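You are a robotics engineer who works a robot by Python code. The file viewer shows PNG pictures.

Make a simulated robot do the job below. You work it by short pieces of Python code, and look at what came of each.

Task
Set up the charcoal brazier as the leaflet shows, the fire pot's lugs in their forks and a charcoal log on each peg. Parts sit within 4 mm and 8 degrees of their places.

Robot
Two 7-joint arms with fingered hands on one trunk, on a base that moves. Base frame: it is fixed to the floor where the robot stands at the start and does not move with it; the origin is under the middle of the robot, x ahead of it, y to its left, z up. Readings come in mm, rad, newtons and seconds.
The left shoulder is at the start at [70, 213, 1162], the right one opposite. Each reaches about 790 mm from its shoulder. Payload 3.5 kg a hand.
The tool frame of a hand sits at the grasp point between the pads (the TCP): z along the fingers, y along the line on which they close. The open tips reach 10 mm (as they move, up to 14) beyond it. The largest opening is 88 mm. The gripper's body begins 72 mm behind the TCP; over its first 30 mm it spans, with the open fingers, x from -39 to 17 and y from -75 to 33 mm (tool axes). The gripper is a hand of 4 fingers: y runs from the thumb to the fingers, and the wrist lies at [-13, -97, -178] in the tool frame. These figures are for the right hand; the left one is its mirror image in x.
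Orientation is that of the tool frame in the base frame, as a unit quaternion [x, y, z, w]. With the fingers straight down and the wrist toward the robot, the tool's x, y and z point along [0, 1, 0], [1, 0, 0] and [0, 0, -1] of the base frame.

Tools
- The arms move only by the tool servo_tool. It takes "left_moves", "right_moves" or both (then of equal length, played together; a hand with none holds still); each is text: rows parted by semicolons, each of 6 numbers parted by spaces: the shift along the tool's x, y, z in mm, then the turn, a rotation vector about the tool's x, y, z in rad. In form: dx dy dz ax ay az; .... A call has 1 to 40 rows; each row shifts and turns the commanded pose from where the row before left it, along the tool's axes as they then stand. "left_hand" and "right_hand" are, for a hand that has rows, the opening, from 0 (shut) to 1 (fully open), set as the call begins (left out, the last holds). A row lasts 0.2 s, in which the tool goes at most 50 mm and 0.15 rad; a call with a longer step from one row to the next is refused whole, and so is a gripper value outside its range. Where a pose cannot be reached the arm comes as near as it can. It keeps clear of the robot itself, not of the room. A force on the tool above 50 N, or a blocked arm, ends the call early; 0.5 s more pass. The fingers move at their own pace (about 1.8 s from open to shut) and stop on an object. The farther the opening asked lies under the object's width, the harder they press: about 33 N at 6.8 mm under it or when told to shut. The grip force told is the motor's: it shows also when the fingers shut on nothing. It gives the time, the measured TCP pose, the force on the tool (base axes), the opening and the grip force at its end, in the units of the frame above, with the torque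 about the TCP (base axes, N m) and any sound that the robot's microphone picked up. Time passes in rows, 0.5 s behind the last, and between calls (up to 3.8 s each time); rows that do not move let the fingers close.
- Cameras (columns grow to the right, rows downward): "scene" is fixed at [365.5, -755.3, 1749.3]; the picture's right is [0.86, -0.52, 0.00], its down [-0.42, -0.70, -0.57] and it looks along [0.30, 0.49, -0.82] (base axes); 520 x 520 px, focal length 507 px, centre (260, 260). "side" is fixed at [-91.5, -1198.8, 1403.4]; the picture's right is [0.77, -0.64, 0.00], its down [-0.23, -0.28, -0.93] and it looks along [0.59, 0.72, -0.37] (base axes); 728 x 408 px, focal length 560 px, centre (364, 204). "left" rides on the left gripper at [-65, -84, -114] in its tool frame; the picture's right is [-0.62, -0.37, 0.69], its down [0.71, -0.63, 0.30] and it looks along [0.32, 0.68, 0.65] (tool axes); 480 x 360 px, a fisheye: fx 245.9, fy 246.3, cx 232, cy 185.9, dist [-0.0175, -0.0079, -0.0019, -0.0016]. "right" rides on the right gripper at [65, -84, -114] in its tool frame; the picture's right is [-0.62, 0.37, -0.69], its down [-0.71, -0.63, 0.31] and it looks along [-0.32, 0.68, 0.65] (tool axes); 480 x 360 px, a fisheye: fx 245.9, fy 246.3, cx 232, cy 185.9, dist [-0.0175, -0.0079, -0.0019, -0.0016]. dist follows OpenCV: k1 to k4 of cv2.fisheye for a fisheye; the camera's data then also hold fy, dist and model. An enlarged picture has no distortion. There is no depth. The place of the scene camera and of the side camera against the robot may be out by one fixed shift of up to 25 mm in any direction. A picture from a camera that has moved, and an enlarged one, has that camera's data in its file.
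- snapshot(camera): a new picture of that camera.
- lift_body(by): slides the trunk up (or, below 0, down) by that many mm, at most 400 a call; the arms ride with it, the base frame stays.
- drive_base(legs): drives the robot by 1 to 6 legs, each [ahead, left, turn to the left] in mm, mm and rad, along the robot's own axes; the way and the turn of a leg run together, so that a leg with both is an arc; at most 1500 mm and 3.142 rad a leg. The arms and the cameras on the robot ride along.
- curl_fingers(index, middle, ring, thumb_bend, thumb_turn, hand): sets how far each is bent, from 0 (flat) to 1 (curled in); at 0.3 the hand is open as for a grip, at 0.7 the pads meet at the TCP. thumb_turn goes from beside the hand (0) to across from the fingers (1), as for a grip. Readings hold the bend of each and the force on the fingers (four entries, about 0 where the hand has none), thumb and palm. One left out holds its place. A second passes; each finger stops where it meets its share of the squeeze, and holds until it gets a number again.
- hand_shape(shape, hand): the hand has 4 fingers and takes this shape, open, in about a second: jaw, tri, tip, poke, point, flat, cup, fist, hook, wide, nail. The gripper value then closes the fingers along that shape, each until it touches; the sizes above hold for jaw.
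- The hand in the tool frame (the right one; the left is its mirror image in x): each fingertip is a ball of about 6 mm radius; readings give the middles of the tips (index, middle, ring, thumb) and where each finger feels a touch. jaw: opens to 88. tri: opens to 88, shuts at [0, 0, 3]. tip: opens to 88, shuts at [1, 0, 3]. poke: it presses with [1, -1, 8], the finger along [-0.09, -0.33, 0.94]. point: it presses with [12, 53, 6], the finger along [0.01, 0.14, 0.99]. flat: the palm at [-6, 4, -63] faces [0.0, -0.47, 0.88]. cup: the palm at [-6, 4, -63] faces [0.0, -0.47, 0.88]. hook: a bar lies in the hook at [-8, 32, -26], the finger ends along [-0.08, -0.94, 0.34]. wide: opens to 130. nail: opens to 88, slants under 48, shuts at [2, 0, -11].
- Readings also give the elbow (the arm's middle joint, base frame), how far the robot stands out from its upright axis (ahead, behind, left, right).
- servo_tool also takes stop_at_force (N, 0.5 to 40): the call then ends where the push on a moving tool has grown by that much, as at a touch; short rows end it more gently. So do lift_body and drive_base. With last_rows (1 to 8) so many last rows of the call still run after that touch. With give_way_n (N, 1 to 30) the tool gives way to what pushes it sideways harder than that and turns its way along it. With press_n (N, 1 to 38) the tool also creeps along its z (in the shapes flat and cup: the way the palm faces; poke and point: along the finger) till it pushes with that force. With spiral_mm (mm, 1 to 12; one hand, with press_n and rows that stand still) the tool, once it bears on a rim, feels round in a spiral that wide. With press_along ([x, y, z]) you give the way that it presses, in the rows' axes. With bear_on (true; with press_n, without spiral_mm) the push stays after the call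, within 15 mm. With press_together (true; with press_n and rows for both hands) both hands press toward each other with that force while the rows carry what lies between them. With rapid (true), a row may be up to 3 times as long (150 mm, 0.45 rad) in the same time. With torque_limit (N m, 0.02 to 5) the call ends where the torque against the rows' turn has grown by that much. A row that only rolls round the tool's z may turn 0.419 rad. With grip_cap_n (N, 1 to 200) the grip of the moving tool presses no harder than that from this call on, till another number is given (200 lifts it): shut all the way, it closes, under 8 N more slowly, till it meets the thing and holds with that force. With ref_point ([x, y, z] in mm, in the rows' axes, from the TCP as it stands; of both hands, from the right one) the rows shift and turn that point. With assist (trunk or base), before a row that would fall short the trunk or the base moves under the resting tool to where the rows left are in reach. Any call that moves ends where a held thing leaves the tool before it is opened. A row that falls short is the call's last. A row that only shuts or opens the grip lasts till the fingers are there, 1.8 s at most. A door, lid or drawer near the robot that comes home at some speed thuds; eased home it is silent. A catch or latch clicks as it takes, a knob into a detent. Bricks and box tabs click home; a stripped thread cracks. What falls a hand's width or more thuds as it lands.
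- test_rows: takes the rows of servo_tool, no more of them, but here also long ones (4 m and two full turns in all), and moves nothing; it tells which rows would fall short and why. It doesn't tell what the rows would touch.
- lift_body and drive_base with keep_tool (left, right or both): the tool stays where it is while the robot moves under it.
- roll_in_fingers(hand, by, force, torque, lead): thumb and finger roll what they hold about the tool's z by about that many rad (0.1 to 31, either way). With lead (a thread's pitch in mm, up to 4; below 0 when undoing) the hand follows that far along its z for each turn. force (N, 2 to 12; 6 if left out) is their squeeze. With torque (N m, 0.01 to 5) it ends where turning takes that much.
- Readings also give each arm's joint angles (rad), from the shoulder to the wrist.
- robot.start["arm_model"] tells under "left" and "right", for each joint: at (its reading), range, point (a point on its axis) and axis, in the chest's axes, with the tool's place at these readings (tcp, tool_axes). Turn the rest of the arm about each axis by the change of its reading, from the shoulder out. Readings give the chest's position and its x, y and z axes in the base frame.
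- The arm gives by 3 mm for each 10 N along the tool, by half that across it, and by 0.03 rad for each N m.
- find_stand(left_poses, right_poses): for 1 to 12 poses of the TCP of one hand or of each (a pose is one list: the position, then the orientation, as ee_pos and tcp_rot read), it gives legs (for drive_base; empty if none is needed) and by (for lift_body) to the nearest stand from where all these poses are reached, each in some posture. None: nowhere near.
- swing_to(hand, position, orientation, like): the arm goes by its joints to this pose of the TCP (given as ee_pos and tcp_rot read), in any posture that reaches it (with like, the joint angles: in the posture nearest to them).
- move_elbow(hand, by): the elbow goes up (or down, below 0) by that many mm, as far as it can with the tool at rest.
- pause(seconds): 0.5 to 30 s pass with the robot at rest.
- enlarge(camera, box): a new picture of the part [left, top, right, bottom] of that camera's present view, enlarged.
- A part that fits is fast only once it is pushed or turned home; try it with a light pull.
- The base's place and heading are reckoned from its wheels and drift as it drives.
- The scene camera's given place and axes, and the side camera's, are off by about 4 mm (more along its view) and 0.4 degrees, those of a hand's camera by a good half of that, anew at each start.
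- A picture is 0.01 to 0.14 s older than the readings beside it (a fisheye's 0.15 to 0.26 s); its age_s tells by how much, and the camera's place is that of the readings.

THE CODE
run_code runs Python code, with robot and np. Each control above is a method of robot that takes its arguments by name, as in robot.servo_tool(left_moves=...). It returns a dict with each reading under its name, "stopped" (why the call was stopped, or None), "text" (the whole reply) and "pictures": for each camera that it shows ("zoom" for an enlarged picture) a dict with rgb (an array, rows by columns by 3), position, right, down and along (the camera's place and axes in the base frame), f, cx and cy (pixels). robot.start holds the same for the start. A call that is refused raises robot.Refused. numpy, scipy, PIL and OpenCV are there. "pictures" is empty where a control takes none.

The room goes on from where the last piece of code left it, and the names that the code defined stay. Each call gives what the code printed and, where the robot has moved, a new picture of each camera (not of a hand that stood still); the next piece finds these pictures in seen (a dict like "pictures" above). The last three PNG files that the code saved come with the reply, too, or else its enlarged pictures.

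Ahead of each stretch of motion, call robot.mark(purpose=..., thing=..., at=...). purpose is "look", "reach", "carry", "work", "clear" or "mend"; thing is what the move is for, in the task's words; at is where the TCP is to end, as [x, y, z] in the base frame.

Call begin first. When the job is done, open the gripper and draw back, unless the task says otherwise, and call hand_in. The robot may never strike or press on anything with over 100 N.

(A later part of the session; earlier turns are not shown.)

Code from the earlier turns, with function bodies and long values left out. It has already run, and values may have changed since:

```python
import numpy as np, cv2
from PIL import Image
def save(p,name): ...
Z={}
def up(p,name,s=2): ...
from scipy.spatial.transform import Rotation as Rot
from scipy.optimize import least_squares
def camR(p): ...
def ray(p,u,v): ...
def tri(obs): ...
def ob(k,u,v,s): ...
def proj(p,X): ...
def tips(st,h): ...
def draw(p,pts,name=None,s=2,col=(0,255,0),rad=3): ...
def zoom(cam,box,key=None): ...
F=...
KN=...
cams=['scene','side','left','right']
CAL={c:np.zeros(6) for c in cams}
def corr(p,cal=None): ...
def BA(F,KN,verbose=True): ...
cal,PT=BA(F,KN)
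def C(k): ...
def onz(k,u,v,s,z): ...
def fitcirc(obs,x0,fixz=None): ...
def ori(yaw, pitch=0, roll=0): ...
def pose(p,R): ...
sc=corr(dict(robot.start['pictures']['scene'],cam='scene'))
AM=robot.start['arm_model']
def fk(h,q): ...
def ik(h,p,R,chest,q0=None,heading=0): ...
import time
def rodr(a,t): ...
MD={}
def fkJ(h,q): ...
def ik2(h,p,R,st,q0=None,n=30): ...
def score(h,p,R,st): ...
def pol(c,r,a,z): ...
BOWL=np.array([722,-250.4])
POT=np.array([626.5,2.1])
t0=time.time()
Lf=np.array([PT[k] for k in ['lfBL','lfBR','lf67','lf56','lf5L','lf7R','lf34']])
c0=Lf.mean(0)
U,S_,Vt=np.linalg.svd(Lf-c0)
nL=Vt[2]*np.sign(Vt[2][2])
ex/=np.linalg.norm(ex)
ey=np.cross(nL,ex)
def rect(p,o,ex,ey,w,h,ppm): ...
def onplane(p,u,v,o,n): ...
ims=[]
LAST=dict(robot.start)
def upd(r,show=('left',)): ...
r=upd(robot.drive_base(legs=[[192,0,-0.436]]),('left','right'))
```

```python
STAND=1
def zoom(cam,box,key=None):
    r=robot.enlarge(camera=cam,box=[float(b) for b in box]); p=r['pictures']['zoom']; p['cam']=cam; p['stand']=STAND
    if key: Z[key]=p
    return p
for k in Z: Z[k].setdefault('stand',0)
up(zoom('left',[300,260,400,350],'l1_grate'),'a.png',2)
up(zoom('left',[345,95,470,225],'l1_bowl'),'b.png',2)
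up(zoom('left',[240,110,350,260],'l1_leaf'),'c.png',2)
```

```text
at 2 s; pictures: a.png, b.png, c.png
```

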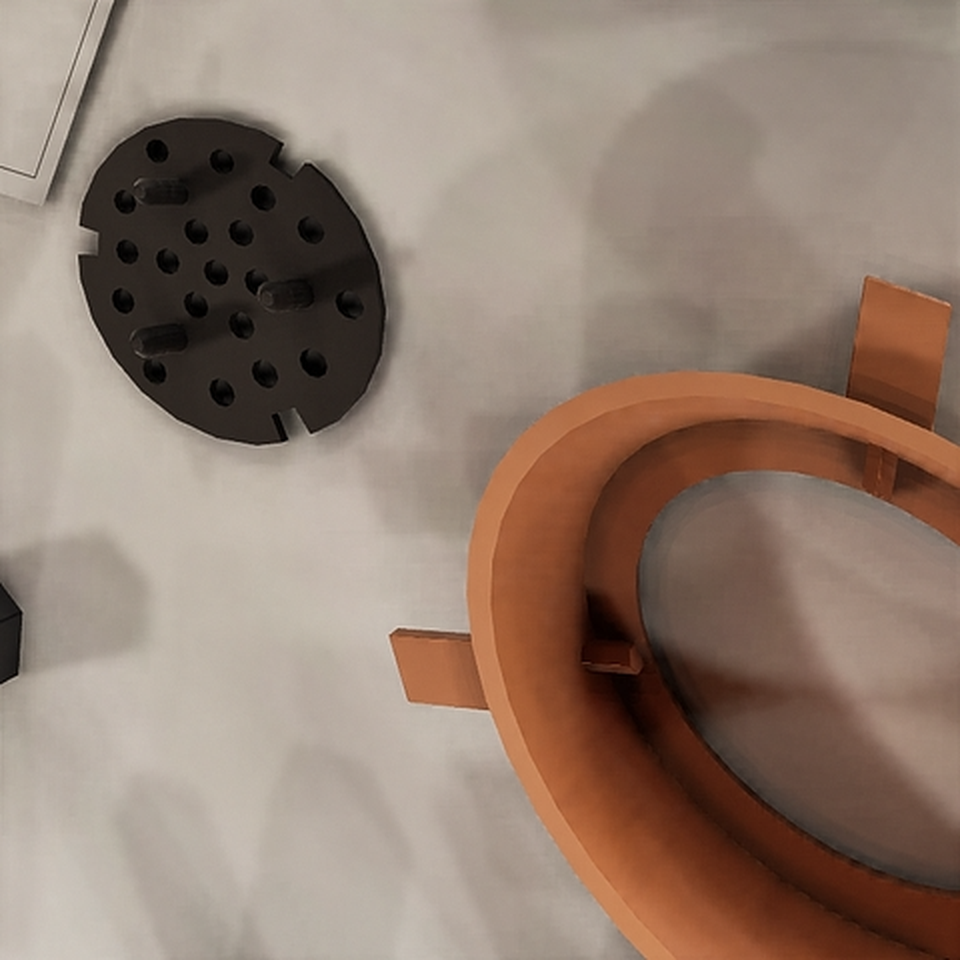

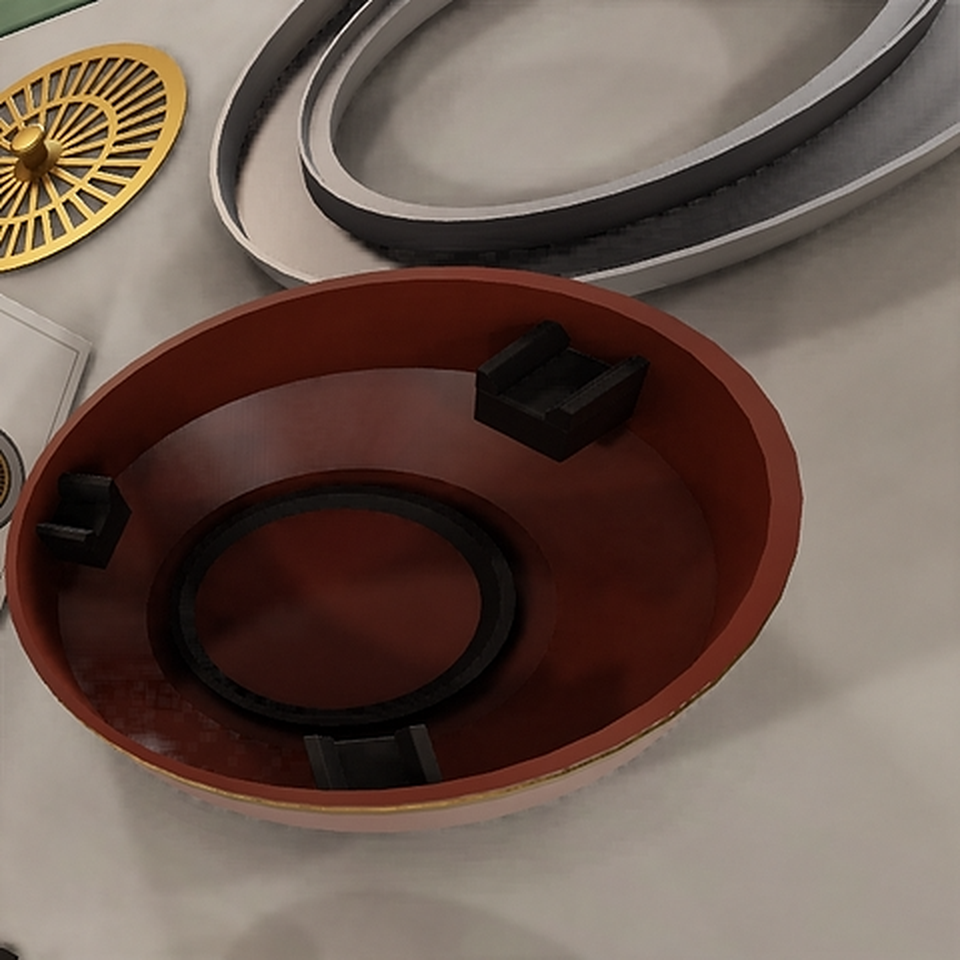

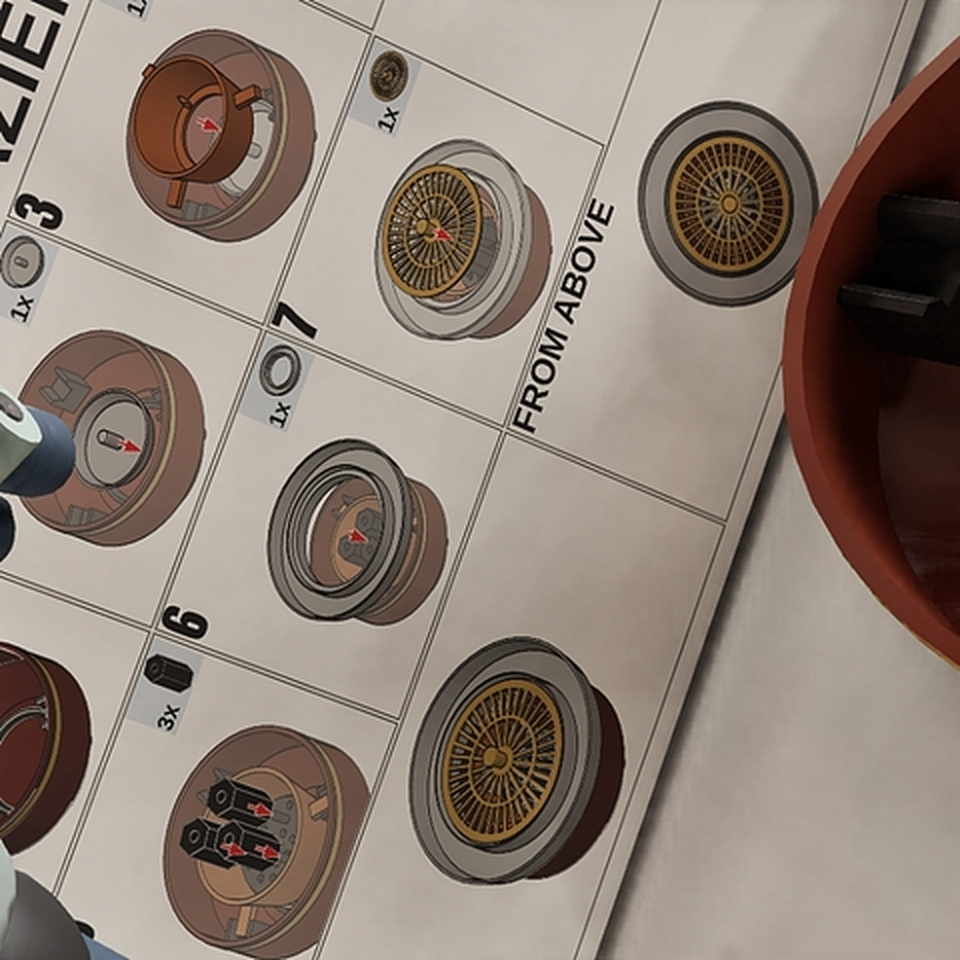

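```python
up(zoom('right',[85,10,230,130],'r1_grill'),'a.png',2)
up(zoom('scene',[205,30,295,120],'s1_lh'),'b.png',2)
up(zoom('scene',[222,300,318,396],'s1_rh'),'c.png',2)
T1=np.r_[tips(LAST,'left'),tips(LAST,'right')]
print(proj(C('s1_lh'),T1[:4])*2, proj(C('s1_rh'),T1[4:])*2)
```

```text
[[850.8688288  742.72143536]
 [850.35373893 691.81528727]
 [837.98753768 619.88838997]
 [215.80670498 760.12630155]] [[832.2797587  540.25537682]
 [858.23510997 638.25007288]
 [867.74598834 725.86587922]
 [123.07333045 641.2792474 ]]
at 2 s; pictures: a.png, b.png, c.png
```

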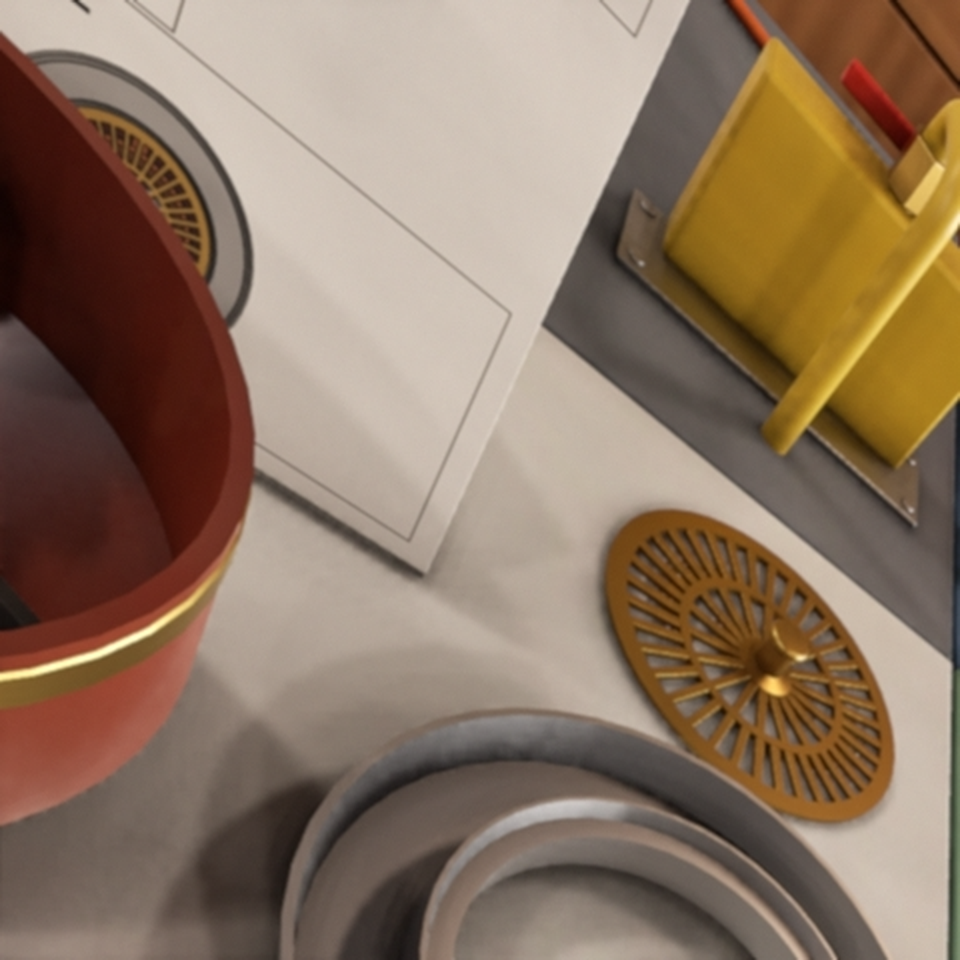

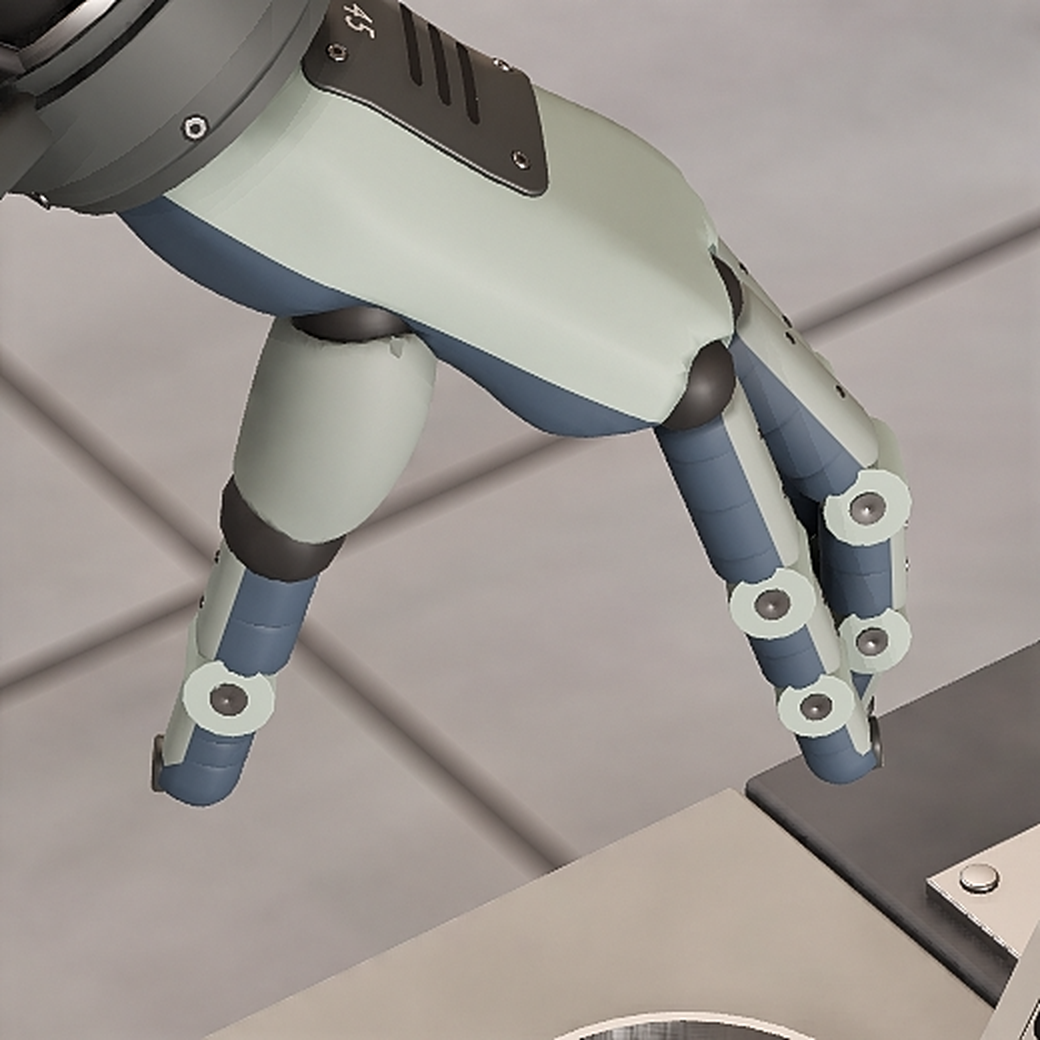

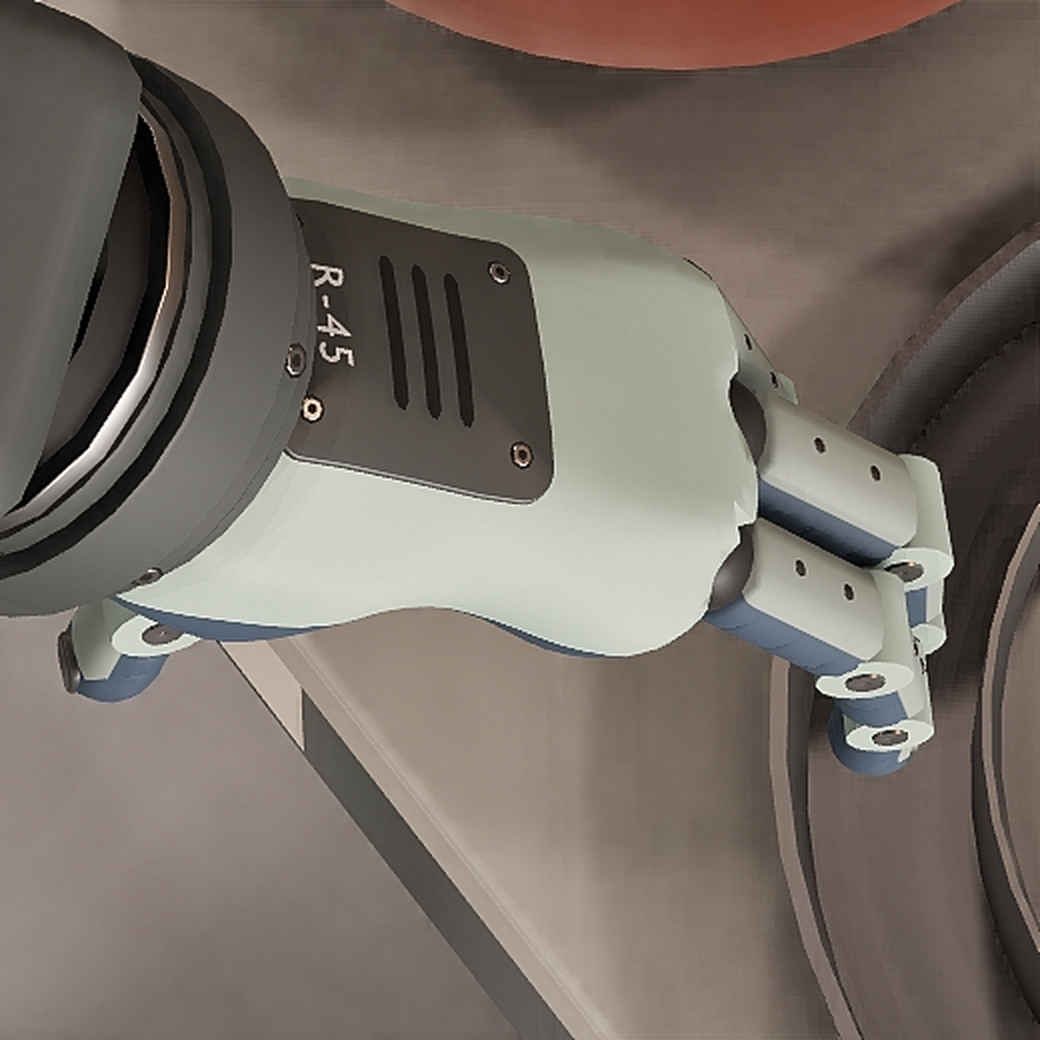

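```python
def add(n,*o): F.setdefault(n,[]).append(tuple(o))
add('gc','l1_grate',216,272,2); add('lfBL','l1_grate',35,177,2)
add('peg1','l1_grate',138,343,2); add('peg2','l1_grate',266,297,2); add('peg3','l1_grate',138,191,2)
add('lug1a','l1_grate',407,700,2); add('lug1b','l1_grate',389,636,2); add('lug2a','l1_grate',864,276,2); add('lug2b','l1_grate',950,304,2)
add('gknob','l1_bowl',28,137,2); add('gknob','r1_grill',790,638,2)
add('lfBR2','l1_bowl',79,351,2); add('lfBR2','r1_grill',411,540,2); add('lfBR','r1_grill',511,315,2)
add('lf7R','r1_grill',176,31,2); add('lf7R','l1_leaf',601,146,2); add('lf67','l1_leaf',505,430,2); add('lf56','l1_leaf',398,720,2); add('lf34','l1_leaf',372,33,2)
add('lf23','l1_leaf',264,329,2); add('lf23','s_l1',769,974,2); add('lf12','l1_leaf',152,631,2); add('lf12','s_l1',399,657,2)
add('lf4R','r1_grill',637,36,2); add('lf4R','s_l2',790,1036,2)
add('fk1','l1_bowl',304,736,2); add('fk1b','l1_bowl',425,725,2)
for nm,a,b in [('h1',(560,273),(122,299)),('h2',(352,342),(221,391)),('h3',(329,482),(313,362)),('h4',(383,572),(349,304)),('h5',(515,583),(310,229)),('h6',(690,523),(221,160)),('h7',(765,441),(156,150))]:
    add(nm,'s_grate',*a,2); add(nm,'l1_grate',*b,2)
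KN=[k+(0,) if len(k)==5 else k for k in KN]
KN+=[(T1[3],'s1_lh',202,767,2,1),(T1[0],'s1_lh',840,747,2,1),(T1[7],'s1_rh',111,658,2,1),(T1[6],'s1_rh',870,734,2,1)]
CAL['stands']={0:np.zeros(3),1:np.zeros(3)}; CAL['pn']={}
def standT(s,cal):
    d=cal['stands'].get(s,np.zeros(3)); R=rodr([0,0,1],d[2]); c=np.array([700.,-150,0]); return R,c-R@c+np.array([d[0],d[1],0])
def pkey(p): return (p['cam'],)+tuple(np.round(p['position'],1))
def corr(p,cal=None):
    cal=cal or CAL; c=p['cam']; R=camR(p)
    U,_,Vt=np.linalg.svd(R); R=U@Vt
    e=cal[c]+cal['pn'].get(pkey(p),0)
    pos=np.array(p['position'])+R.T@e[3:]
    fixed=c in('scene','side')
    if fixed: pos=pos+cal['shift']
    Rn=Rot.from_rotvec(e[:3]).as_matrix()@R
    Rs,ts=standT(0 if fixed else p.get('stand',STAND),cal)
    pos=Rs@pos+ts; Rn=Rn@Rs.T
    q=dict(p); q.update(position=pos,right=Rn[0],down=Rn[1],along=Rn[2]); return q
def tri_c(obs): return tri([(C(k)['position'],ray(C(k),u/s,v/s)) for k,u,v,s in obs])
def BA(F,KN,verbose=True,show=None):
    names=[k for k in F if len(F[k])>=2]
    X0=[tri_c(F[k])[0] for k in names]
    pk=sorted({pkey(Z[o[0]]) for n in names for o in F[n] if Z[o[0]]['cam'] in('left','right')})
    sts=[s for s in range(STAND)]
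    n0=27+3*len(sts); n1=n0+6*len(pk)
    def unpack(x):
        cal={c:x[6*i:6*i+6] for i,c in enumerate(cams)}; cal['shift']=x[24:27]
        cal['stands']={s:x[27+3*s:30+3*s] for s in sts}; cal['pn']={k:x[n0+6*i:n0+6*i+6] for i,k in enumerate(pk)}
        return cal,x[n1:].reshape(-1,3)
    by={}
    for i,n in enumerate(names):
        for k,u,v,s in F[n]: by.setdefault(k,[]).append((i,u/s,v/s,s))
    by={k:np.array(v) for k,v in by.items()}
    def res(x,det=False):
        cal,X=unpack(x); r=[]; cc={}; D=[]
        def C(k):
            if k not in cc: cc[k]=corr(Z[k],cal)
            return cc[k]
        for k,a in by.items():
            p=C(k); P=X[a[:,0].astype(int)]; mm=np.linalg.norm(P-p['position'],axis=1)/p['f']
            e=(proj(p,P)-a[:,1:3])*mm[:,None]; sg=np.hypot(0.15,1.3/a[:,3]*mm); r.append((e/sg[:,None]).ravel())
            if det: D+=[(names[int(i)],k,ee.round(1)) for i,ee in zip(a[:,0],e)]
        for P,k,u,v,s,sd in KN:
            Rs,ts=standT(sd,cal); P=Rs@P+ts
            p=C(k); e=(proj(p,P)[0]-np.array([u,v])/s)*np.linalg.norm(P-p['position'])/p['f']; r.append(e/1.0); D.append(('known',k,e.round(1)))
        for c in cams:
            f=1 if c in('scene','side') else 0.6
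            r+=[cal[c][:3]/(0.005*f),cal[c][3:]/(np.array([3,3,6])*f)]
        r.append(cal['shift']/15)
        for s in sts: r.append(cal['stands'][s]/np.array([10,10,0.02]))
        for k in pk: r.append(cal['pn'][k]/np.array([.0015]*3+[.4]*3))
        return D if det else np.concatenate(r)
    x0=np.r_[np.concatenate([CAL[c] for c in cams]),CAL['shift'],np.ravel([CAL['stands'].get(s,np.zeros(3)) for s in sts]),np.ravel([CAL['pn'].get(k,np.zeros(6)) for k in pk]),np.ravel(X0)]
    xs=np.r_[np.tile([.001]*3+[1]*3,4),np.ones(3),np.tile([1,1,.001],len(sts)),np.tile([.001]*3+[1]*3,len(pk)),np.ones(3*len(names))]
    s=least_squares(res,x0,loss='soft_l1',x_scale=xs,max_nfev=25)
    cal,X=unpack(s.x)
    if verbose:
        for n,k,e in res(s.x,True):
            if np.abs(e).max()>0.9: print('res',n,k,e)
        np.set_printoptions(suppress=True,linewidth=160)
        for c in cams+['shift']: print(c,cal[c].round(4))
        print(cal['stands'])
        for k in pk: print(k,cal['pn'][k].round(4))
        cov=np.linalg.inv(s.jac.T@s.jac); sd=np.sqrt(np.diag(cov))[n1:].reshape(-1,3)
        for n,P,d in zip(names,X,sd):
            if show is None or n in show: print(n,P.round(1),d.round(1))
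    return cal,dict(zip(names,X))
t0=time.time(); cal,PT=BA(F,KN,show=['logA','logB','logC','knob','gc','peg1','peg2','peg3','gknob','fk1','fk1b','fk2','fk2b','lug1a','lug1b','lug2a','lug2b','lug3a','lug3b']); CAL.update(cal); print(time.time()-t0)
```

```text
res knob l_parts [-1.  -0.8]
res lfBL l_parts [1.3 0. ]
res peg1 l_parts [-1.  -0.6]
res gc l_parts [-1.  -0.2]
res lug1b l_parts [1.5 0.5]
res lug2b l_parts [1.6 0.3]
res lug3a l_parts [-0.2 -1.2]
res lug2a r_parts [ 0.7 -1.3]
res lfBR leaf [0.6 2.5]
res gknob l1_bowl [-1.8  1.6]
res fk1b l1_bowl [-1.7 -0.7]
res known s_lh [-0.3 -1.1]
res known s_rh [-1.1  1.1]
res known d_h [-0.1 -1.3]
res known d_h [1.7 0.3]
res known s1_rh [ 1.7 -0.6]
scene [ 0.0078 -0.0029 -0.0024  0.7882 -3.0025  0.71  ]
side [ 0.0015 -0.0016 -0.0003 -0.8514  2.5169 -6.4473]
left [ 0.0021 -0.0005  0.0024  0.6362 -2.6042  1.17  ]
right [-0.0008 -0.0002  0.0014 -1.0628 -0.2629  2.5982]
shift [-3.2556 11.7074 -9.43  ]
{0: array([ 2.2245784 ,  0.59408201, -0.00363339])}
('left', np.float64(441.8), np.float64(136.9), np.float64(1275.5)) [-0.0001 -0.0001  0.      0.0067  0.0943 -0.182 ]
('left', np.float64(645.1), np.float64(-104.5), np.float64(1275.5)) [ 0.0005 -0.      0.0005  0.0229 -0.181   0.2007]
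('right', np.float64(418.5), np.float64(-187.8), np.float64(1154.6)) [-0.0011 -0.0009 -0.0003  0.0905 -0.1232  0.018 ]
('right', np.float64(487.3), np.float64(-389.8), np.float64(1155.8)) [ 0.0007  0.0008  0.0007 -0.1415  0.1087  0.008 ]
logA [626.7 125.8 859.1] [1.2 1.6 1.5]
logB [689.5 199.9 859.1] [1.4 1.8 1.7]
logC [810.5 163.2 859.3] [1.5 1.8 1.8]
knob [930.4 155.3 828.5] [1.8 2.1 2.2]
peg1 [788.3  36.5 836. ] [1.3 1.5 1.7]
peg2 [761.4   0.7 836.2] [1.2 1.4 1.6]
peg3 [806.1  -5.  836.2] [1.3 1.4 1.7]
gc [785.2  10.4 805.3] [1.3 1.4 1.8]
lug1a [695.5  67.9 837.4] [1.2 1.5 1.7]
lug1b [703.8  56.5 839.5] [1.2 1.5 1.7]
lug2a [652.7 -85.1 839. ] [1.1 1.2 1.4]
lug2b [639.2 -88.  839. ] [1.1 1.2 1.3]
lug3a [547.1  40.7 838.4] [1.2 1.4 1.4]
lug3b [542.7  28.2 838.3] [1.2 1.4 1.4]
gknob [ 973.1 -534.6  826.6] [1.6 1.2 1.8]
fk1 [ 700.6 -176.1  897.4] [1.  1.1 1.2]
fk1b [ 673.8 -190.9  899. ] [1.  1.2 1.2]
fk2 [ 824.2 -265.5  897.1] [1.2 1.1 1.4]
fk2b [ 825.  -236.5  896.7] [1.3 1.2 1.4]
10.058739423751831
at 2 s; pictures: none, as the robot has not moved
```

```python
from scipy.interpolate import PchipInterpolator, CubicSpline
from scipy.spatial.transform import Slerp
from scipy.ndimage import gaussian_filter1d
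def cur(h): return np.array(LAST[h+'_ee_pos'],float),Rot.from_quat(LAST[h+'_tcp_rot'])
def plan(h,wps,v=40,w=0.12,blend=25,start=None,acc=14,vend=None):
    """poses through waypoints (corners rounded), eased at both ends; v mm/row, w rad/row"""
    p0,r0=start or cur(h); P=[p0]+[np.array(x[0],float) for x in wps]; Rs=[r0]
    for x in wps: Rs.append(x[1] if x[1] is not None else Rs[-1])
    rv=[np.zeros(3)]+[(r*r0.inv()).as_rotvec() for r in Rs[1:]]
    k=v/w; X=np.c_[np.array(P),k*np.array(rv)]
    seg=np.maximum(np.maximum(np.linalg.norm(np.diff(X[:,:3],axis=0),axis=1),np.linalg.norm(np.diff(X[:,3:],axis=0),axis=1)),1e-3)
    s=np.r_[0,np.cumsum(seg)]; N=max(int(s[-1]*2),8); ss=np.linspace(0,s[-1],N)
    Y=np.array([np.interp(ss,s,X[:,i]) for i in range(6)]).T
    if len(wps)>1 and blend>0:
        sg=blend/2/(s[-1]/N); pad=min(int(4*sg)+1,N-1)
        Yp=np.r_[2*Y[0]-Y[pad:0:-1],Y,2*Y[-1]-Y[-2:-pad-2:-1]]; Y=gaussian_filter1d(Yp,sg,axis=0,mode='nearest')[pad:-pad]; Y[0]=X[0]; Y[-1]=X[-1]
    ds=np.maximum(np.linalg.norm(np.diff(Y[:,:3],axis=0),axis=1),np.linalg.norm(np.diff(Y[:,3:],axis=0),axis=1)); S=np.r_[0,np.cumsum(ds)]; L=S[-1]
    mid=(S[1:]+S[:-1])/2; ae=vend or acc*0.6
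    vel=np.minimum(v,np.minimum(np.sqrt(2*acc*mid+1e-6),np.sqrt(2*ae*(L-mid)+1e-6))); t=np.r_[0,np.cumsum(ds/vel)]
    n=max(int(np.ceil(t[-1])),1); tt=np.linspace(0,t[-1],n+1)
    Q=np.array([np.interp(tt,t,Y[:,i]) for i in range(6)]).T
    return [(q[:3],Rot.from_rotvec(q[3:]/k)*r0) for q in Q]
def rows(poses,tail=0):
    out=[]
    for (p,r),(p2,r2) in zip(poses[:-1],poses[1:]):
        out.append(' '.join('%.3f'%x for x in r.inv().apply(p2-p))+' '+' '.join('%.5f'%x for x in (r.inv()*r2).as_rotvec()))
    return '; '.join(out+['0 0 0 0 0 0']*tail)
def test(h,poses):
    r=robot.test_rows(**{h+'_moves':rows(poses)}); print(len(poses)-1,'rows:',r['text'][:600])
def go(h,wps,grip=None,tail=0,v=40,w=0.12,blend=25,start=None,acc=14,vend=None,**kw):
    ps=plan(h,wps,v,w,blend,start,acc,vend); a={h+'_moves':rows(ps,tail)}
    if grip is not None: a[h+'_hand']=grip
    r=upd(robot.servo_tool(**a,**kw),(h,))
    print('  rows',len(ps)-1,'err',(cur(h)[0]-ps[-1][0]).round(1),np.degrees((cur(h)[1]*ps[-1][1].inv()).as_rotvec()).round(2))
    for l in r['text'].split('\n'):
        if not any(l.startswith(x) for x in ('left_','right_','clock','trunk','robot x','stands out','chest','at ')): print('  >',l)
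    return r
def grip(h,g,n=1,**kw):
    r=upd(robot.servo_tool(**{h+'_moves':'; '.join(['0 0 0 0 0 0']*n),h+'_hand':g},**kw),(h,))
    print('  tips',r[h+'_fingertips'],r[h+'_finger forces'],r[h+'_bend'])
    for l in r['text'].split('\n'):
        if not any(l.startswith(x) for x in ('left_','right_','clock','trunk','robot x','stands out','chest','at ')): print('  >',l)
    return r
Rk=ori(-10)
wps=[([900,150,980],Rk),([929,154,885],Rk)]
test('left',plan('left',wps,blend=60))
robot.mark(purpose='reach',thing='ash tray',at=[930,154,816])
r=go('left',wps,grip=0.42,blend=60)
print(r['left_joint angles'],r['left_fingertips'],r['chest position'])
```

```text
15 rows: every row is in reach
left fingertips at the last pose, as now bent (base frame): [[975.0, 142.0, 882.0], [979.0, 156.0, 881.0], [981.0, 170.0, 884.0], [879.0, 165.0, 884.0]]
t=6.3 stopped=None
 left pos [928.1, 157.0, 883.3] yaw -10.2 z-axis [-0.004 -0.008 -1.   ] F [0.3, -0.3, 0.2] M [0.01, 0.02, 0.03] grip 37.0/0.1N
  rows 15 err [-0.9  3.  -1.7] [-0.47  0.2  -0.23]
  > left joints allow a turn about the tool's z of: [1.047, -1.222]
[2.002, 0.997, 0.599, 1.267, 0.496, -0.03, -0.922] [[-5.1, 23.5, 2.9], [10.0, 24.2, 2.3], [23.3, 25.3, 0.0], [-0.5, -25.2, 3.6]] [192.2, -42.0, 1162.2]
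at 6 s; pictures: scene, left, side
```

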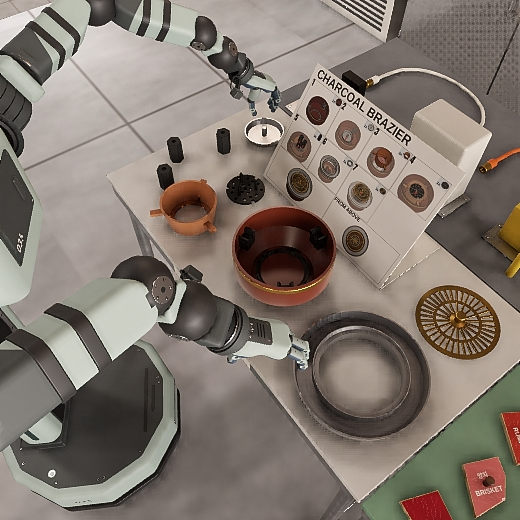

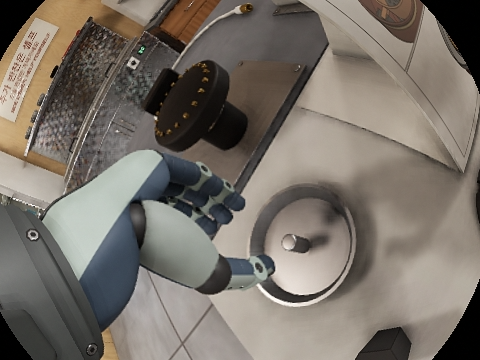

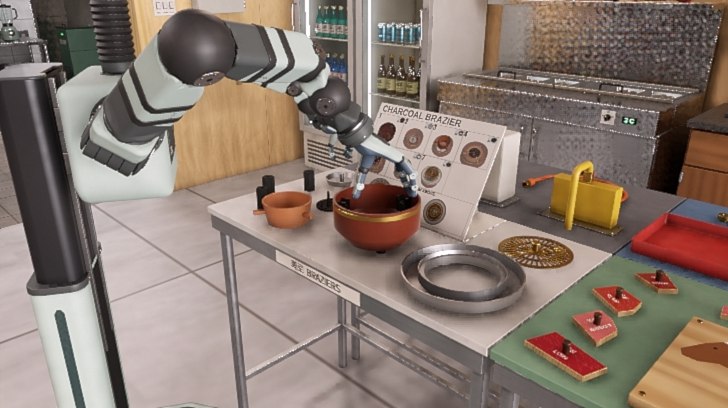

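```python
up(zoom('left',[215,165,365,315],'l2_tray'),'a.png',2)
up(zoom('scene',[215,62,305,152],'s2_lh'),'b.png',2)
up(zoom('left',[340,120,480,360],'l2_b'),'c.png',2)
T2=tips(LAST,'left')
print(proj(C('s2_lh'),T2)*2, proj(C('l2_tray'),T2)*2,proj(C('l2_tray'),PT['knob'])*2)
print(proj(C('l2_b'),[PT[k] for k in ('lfBL','logC','lf5L')])*2)
```

```text
[[665.23481478 557.6104253 ]
 [642.80709966 514.18340313]
 [625.36376061 469.36841904]
 [454.81611652 599.53033753]] [[134.21267528 220.52526067]
 [ 60.70619568 290.59543182]
 [-10.98017845 344.1495722 ]
 [283.26322405 554.83296879]] [[399.55226671 421.12101872]]
[[709.00187991 114.22886502]
 [509.88920154 616.83312882]
 [540.20028698 -58.52855693]]
at 6 s; pictures: a.png, b.png, c.png
```

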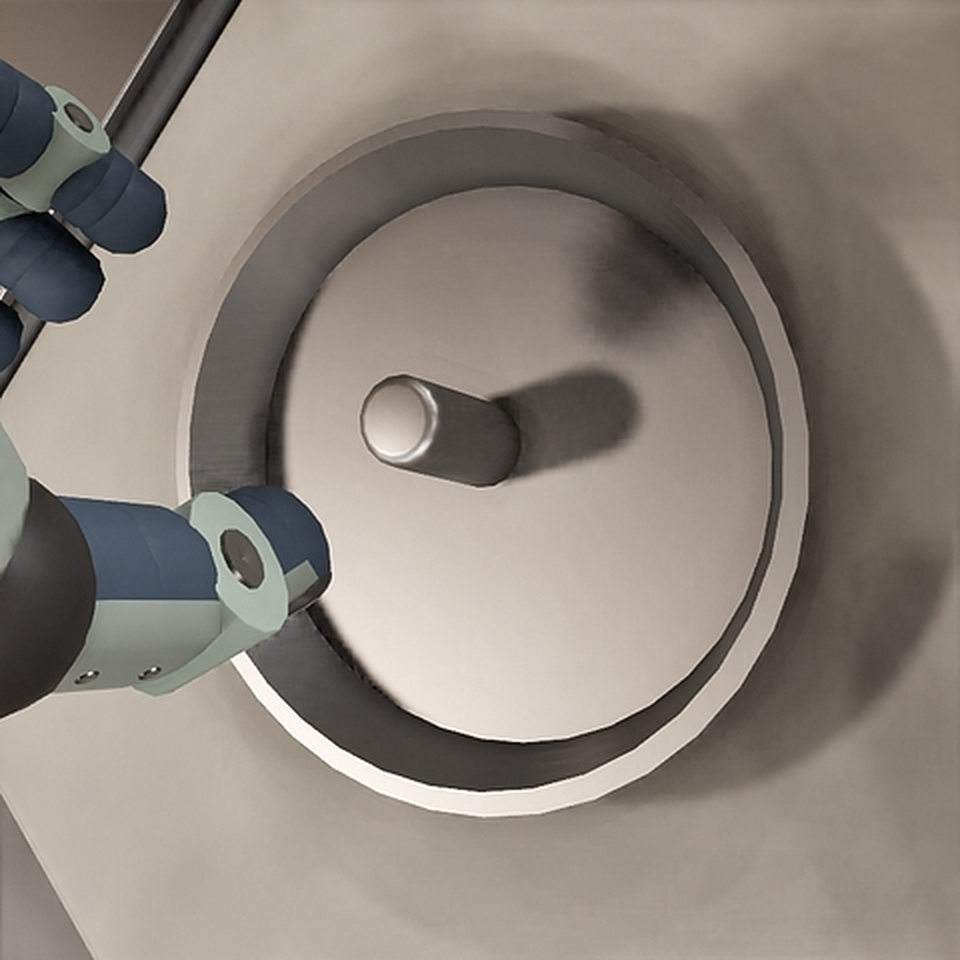

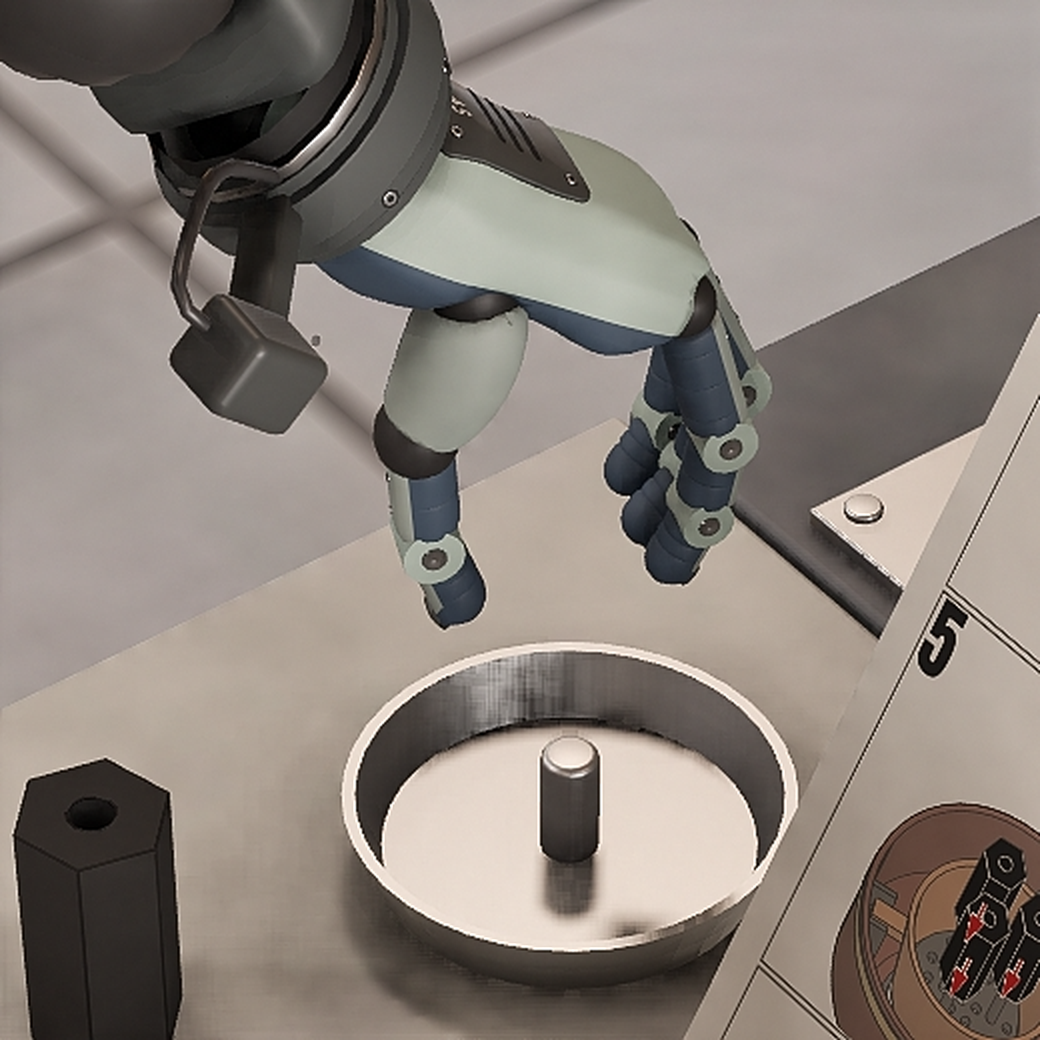

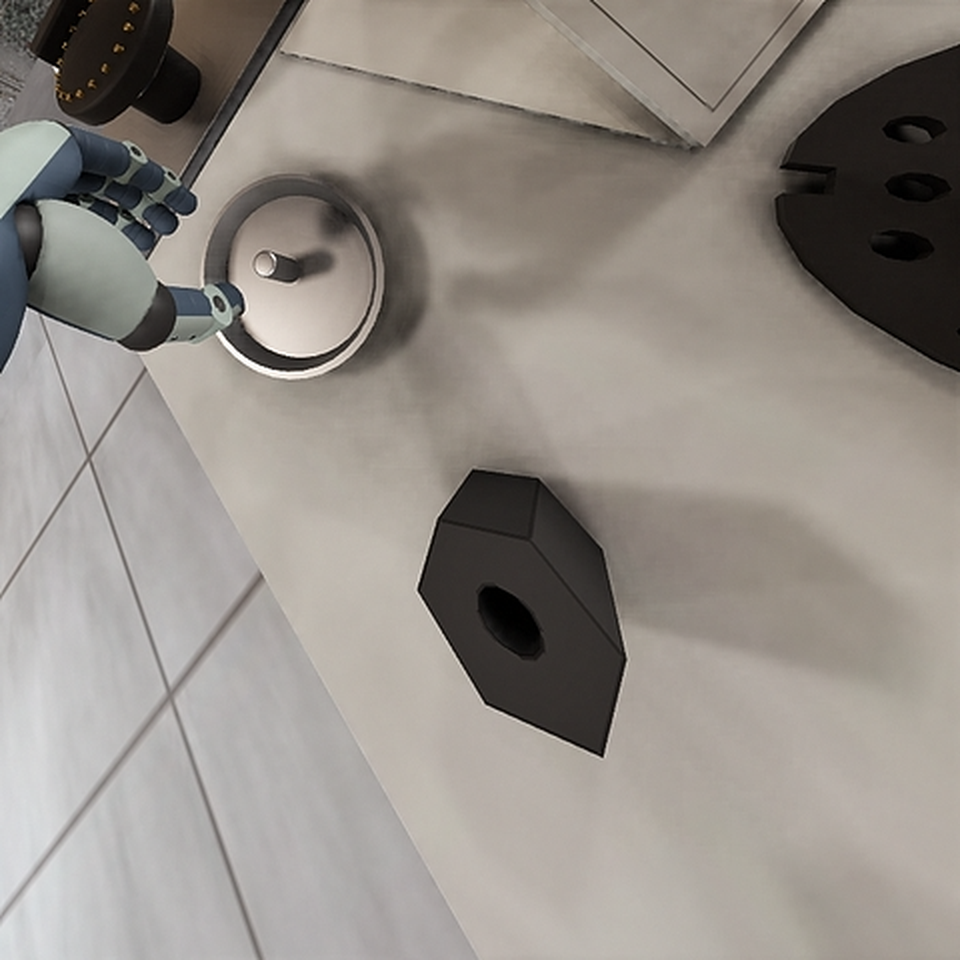

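```python
add('knob','l2_tray',397,420,2); add('logC','l2_b',511,621,2); add('lfBL','l2_b',714,109,2); add('h1','l2_b',902,245,2)
KN+=[(T2[0],'l2_tray',120,207,2,1),(T2[1],'l2_tray',55,274,2,1),(T2[3],'l2_tray',277,543,2,1),(T2[0],'s2_lh',672,557,2,1),(T2[3],'s2_lh',457,597,2,1),(T2[2],'s2_lh',630,469,2,1)]
cal,PT=BA(F,KN,show=['logA','logB','logC','knob','gc','fk1','fk2']); CAL.update(cal)
print('tray rim',fitcirc([('s_tray',2,[(657,151),(418,315),(897,310),(657,477)]),('l2_tray',2,[(490,110),(809,450),(485,817),(178,440)])],[925,155,825,50]))
print('tray floor',fitcirc([('s2_lh',2,[(383,835),(757,835),(570,724)]),('l2_tray',2,[(515,187),(773,470),(520,741),(285,430)])],[925,155,805,44]))
```

```text
res knob l_parts [-1.  -0.6]
res lfBL l_parts [ 1.7 -0.4]
res lug1b l_parts [1.4 0.4]
res lug2b l_parts [1.5 0.3]
res lug3a l_parts [-0.2 -1.2]
res logC r_parts [ 0. -1.]
res lfBL r_parts [-0.5  1. ]
res lug2a r_parts [ 0.8 -1.3]
res lfBR leaf [0.6 2.5]
res gknob l1_bowl [-1.6  1.8]
res fk1b l1_bowl [-2.  -0.9]
res known s_lh [-0.1 -1.1]
res known s_rh [-1.   1.2]
res known d_h [-0.  -1.4]
res known d_h [1.9 0.1]
res known s1_rh [ 1.4 -0.4]
res known l2_tray [1.  0.5]
res known l2_tray [-0.2  1. ]
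scene [ 0.0076 -0.0015 -0.0022  0.6993 -2.9178  0.8838]
side [ 0.0013 -0.0003 -0.0008 -0.7192  2.4156 -6.0864]
left [ 0.002   0.0003  0.0032  1.5459 -1.5371  1.4332]
right [-0.0011  0.0005  0.0016 -1.4835 -0.3686  2.685 ]
shift [ -1.9159  11.6748 -10.251 ]
{0: array([ 2.17624962,  0.39031041, -0.00314737])}
('left', np.float64(441.8), np.float64(136.9), np.float64(1275.5)) [-0.0006  0.      0.0002 -0.0077 -0.0148 -0.1494]
('left', np.float64(645.1), np.float64(-104.5), np.float64(1275.5)) [ 0.0007  0.0001  0.0006 -0.0922 -0.3025  0.0073]
('left', np.float64(834.3), np.float64(109.0), np.float64(999.9)) [ 0.0003 -0.     -0.0003  0.1688  0.2284  0.1607]
('right', np.float64(418.5), np.float64(-187.8), np.float64(1154.6)) [-0.0012 -0.0008 -0.0005  0.1056 -0.1376  0.0155]
('right', np.float64(487.3), np.float64(-389.8), np.float64(1155.8)) [ 0.0007  0.001   0.0009 -0.1728  0.1169  0.0111]
logA [626.  125.8 859.3] [0.6 1.  1. ]
logB [688.6 199.7 859.4] [0.8 1.  1. ]
logC [809.5 163.4 859.4] [0.6 0.8 0.9]
knob [929.3 155.7 828.5] [0.8 0.9 1.1]
gc [784.5  10.6 805.4] [0.7 0.8 1.1]
fk1 [ 700.3 -175.6  897.2] [0.7 0.7 0.9]
fk2 [ 823.9 -264.9  896.8] [0.9 0.8 1. ]
tray rim (array([929.9, 156. , 815.6,  53.3]), np.float64(0.2))
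tray floor (array([928.9, 154.8, 799.9,  43.6]), np.float64(1.4))
at 6 s; pictures: none, as the robot has not moved
```

```python
Rk=ori(-10)
tg=np.array([929.5,155.7,818.5])-Rk.apply([1.5,0,0])
r=go('left',[(tg,Rk)],v=25,acc=10)
if r['stopped'] is None and np.abs(cur('left')[0]-tg).max()<2.5:
    r=grip('left',0.0,grip_cap_n=20)
    up(zoom('scene',[215,75,305,165],'s3_lh'),'a.png',2)
    up(zoom('left',[160,150,310,300],'l3_tray'),'b.png',2)
```

```text
t=7.8 stopped=None
 left pos [929.6, 154.4, 821.0] yaw -9.7 z-axis [ 0.002  0.01  -1.   ] F [0.3, -0.2, -0.6] M [0.01, 0.0, 0.01] grip 37.0/0.1N
  rows 6 err [0.4 0.2 2.5] [ 0.56 -0.13  0.34]
  > left joints allow a turn about the tool's z of: [0.873, -1.047]
at 8 s; pictures: scene, left, side
```

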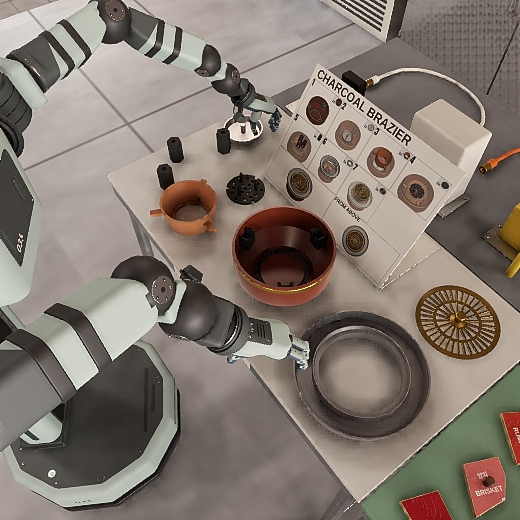

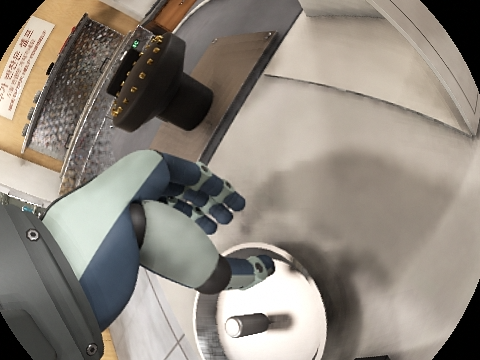

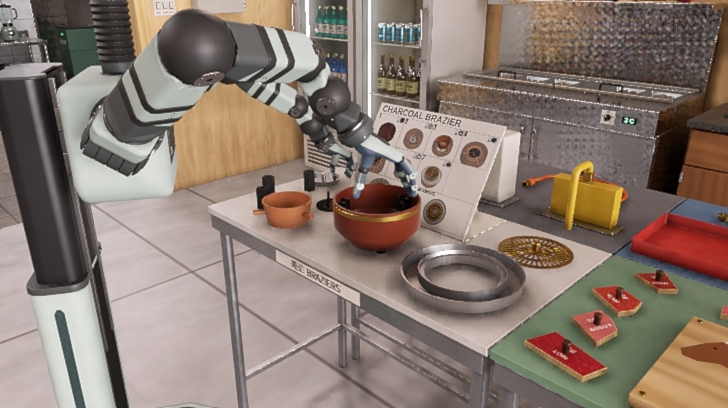

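```python
print(r['text'])
up(zoom('scene',[205,75,295,165],'s3_lh'),'a.png',2)
up(zoom('left',[170,200,340,360],'l3_tray'),'b.png',2)
up(zoom('side',[280,135,380,215],'d3_tray'),'c.png',2)
```

```text
clock: 7.8
left_ee_pos: [929.6, 154.4, 821.0]
left_tcp_rot: [0.764, 0.645, 0.004, -0.003]
left_ft_force: [0.3, -0.2, -0.6]
left_moment: [0.01, 0.0, 0.01]
left_grip_width: 37.0
left_finger_force: 0.1
left_shape: jaw
left_bend: [0.53, 0.54, 0.53, 0.53, 1.0]
left_finger forces: [0.1, 0.0, 0.1, 0.0, 0.0, 0.1]
left_fingertips: [[-5.1, 23.5, 2.9], [10.0, 24.2, 2.3], [23.3, 25.3, 0.0], [-0.5, -25.2, 3.6]]
left_joint angles: [1.791, 0.93, 0.604, 1.173, 0.344, 0.007, -0.867]
left_elbow: [611.9, 244.6, 1180.0]
right_ee_pos: [535.5, -481.6, 1041.4]
right_tcp_rot: [0.845, 0.534, -0.001, 0.0]
right_ft_force: [-0.6, 0.2, -0.3]
right_moment: [-0.02, -0.01, 0.0]
right_grip_width: 87.7
right_finger_force: 0.1
right_shape: jaw
right_bend: [0.3, 0.3, 0.3, 0.3, 0.97]
right_finger forces: [0.0, 0.1, 0.1, 0.1, 0.0, 0.0]
right_fingertips: [[5.0, 49.4, 2.2], [-9.2, 50.9, 3.4], [-23.2, 49.8, 0.2], [0.0, -49.1, 0.8]]
right_joint angles: [2.524, 0.859, 0.778, 2.066, 0.988, 0.073, -0.464]
right_elbow: [195.5, -512.5, 1318.1]
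left joints allow a turn about the tool's z of: [0.873, -1.047]
trunk travel left (down, up): [-725.0, 115.0]
robot x, y, heading: [185.9, -43.7, -0.444]
stands out: [639.0, 265.0, 537.0, 498.0]
chest position: [192.3, -42.0, 1162.2]
chest axes: [[0.9044, -0.4266, -0.0032], [0.4266, 0.9044, -0.0006], [0.0031, -0.0008, 1.0]]
at 8 s; pictures: a.png, b.png, c.png
```

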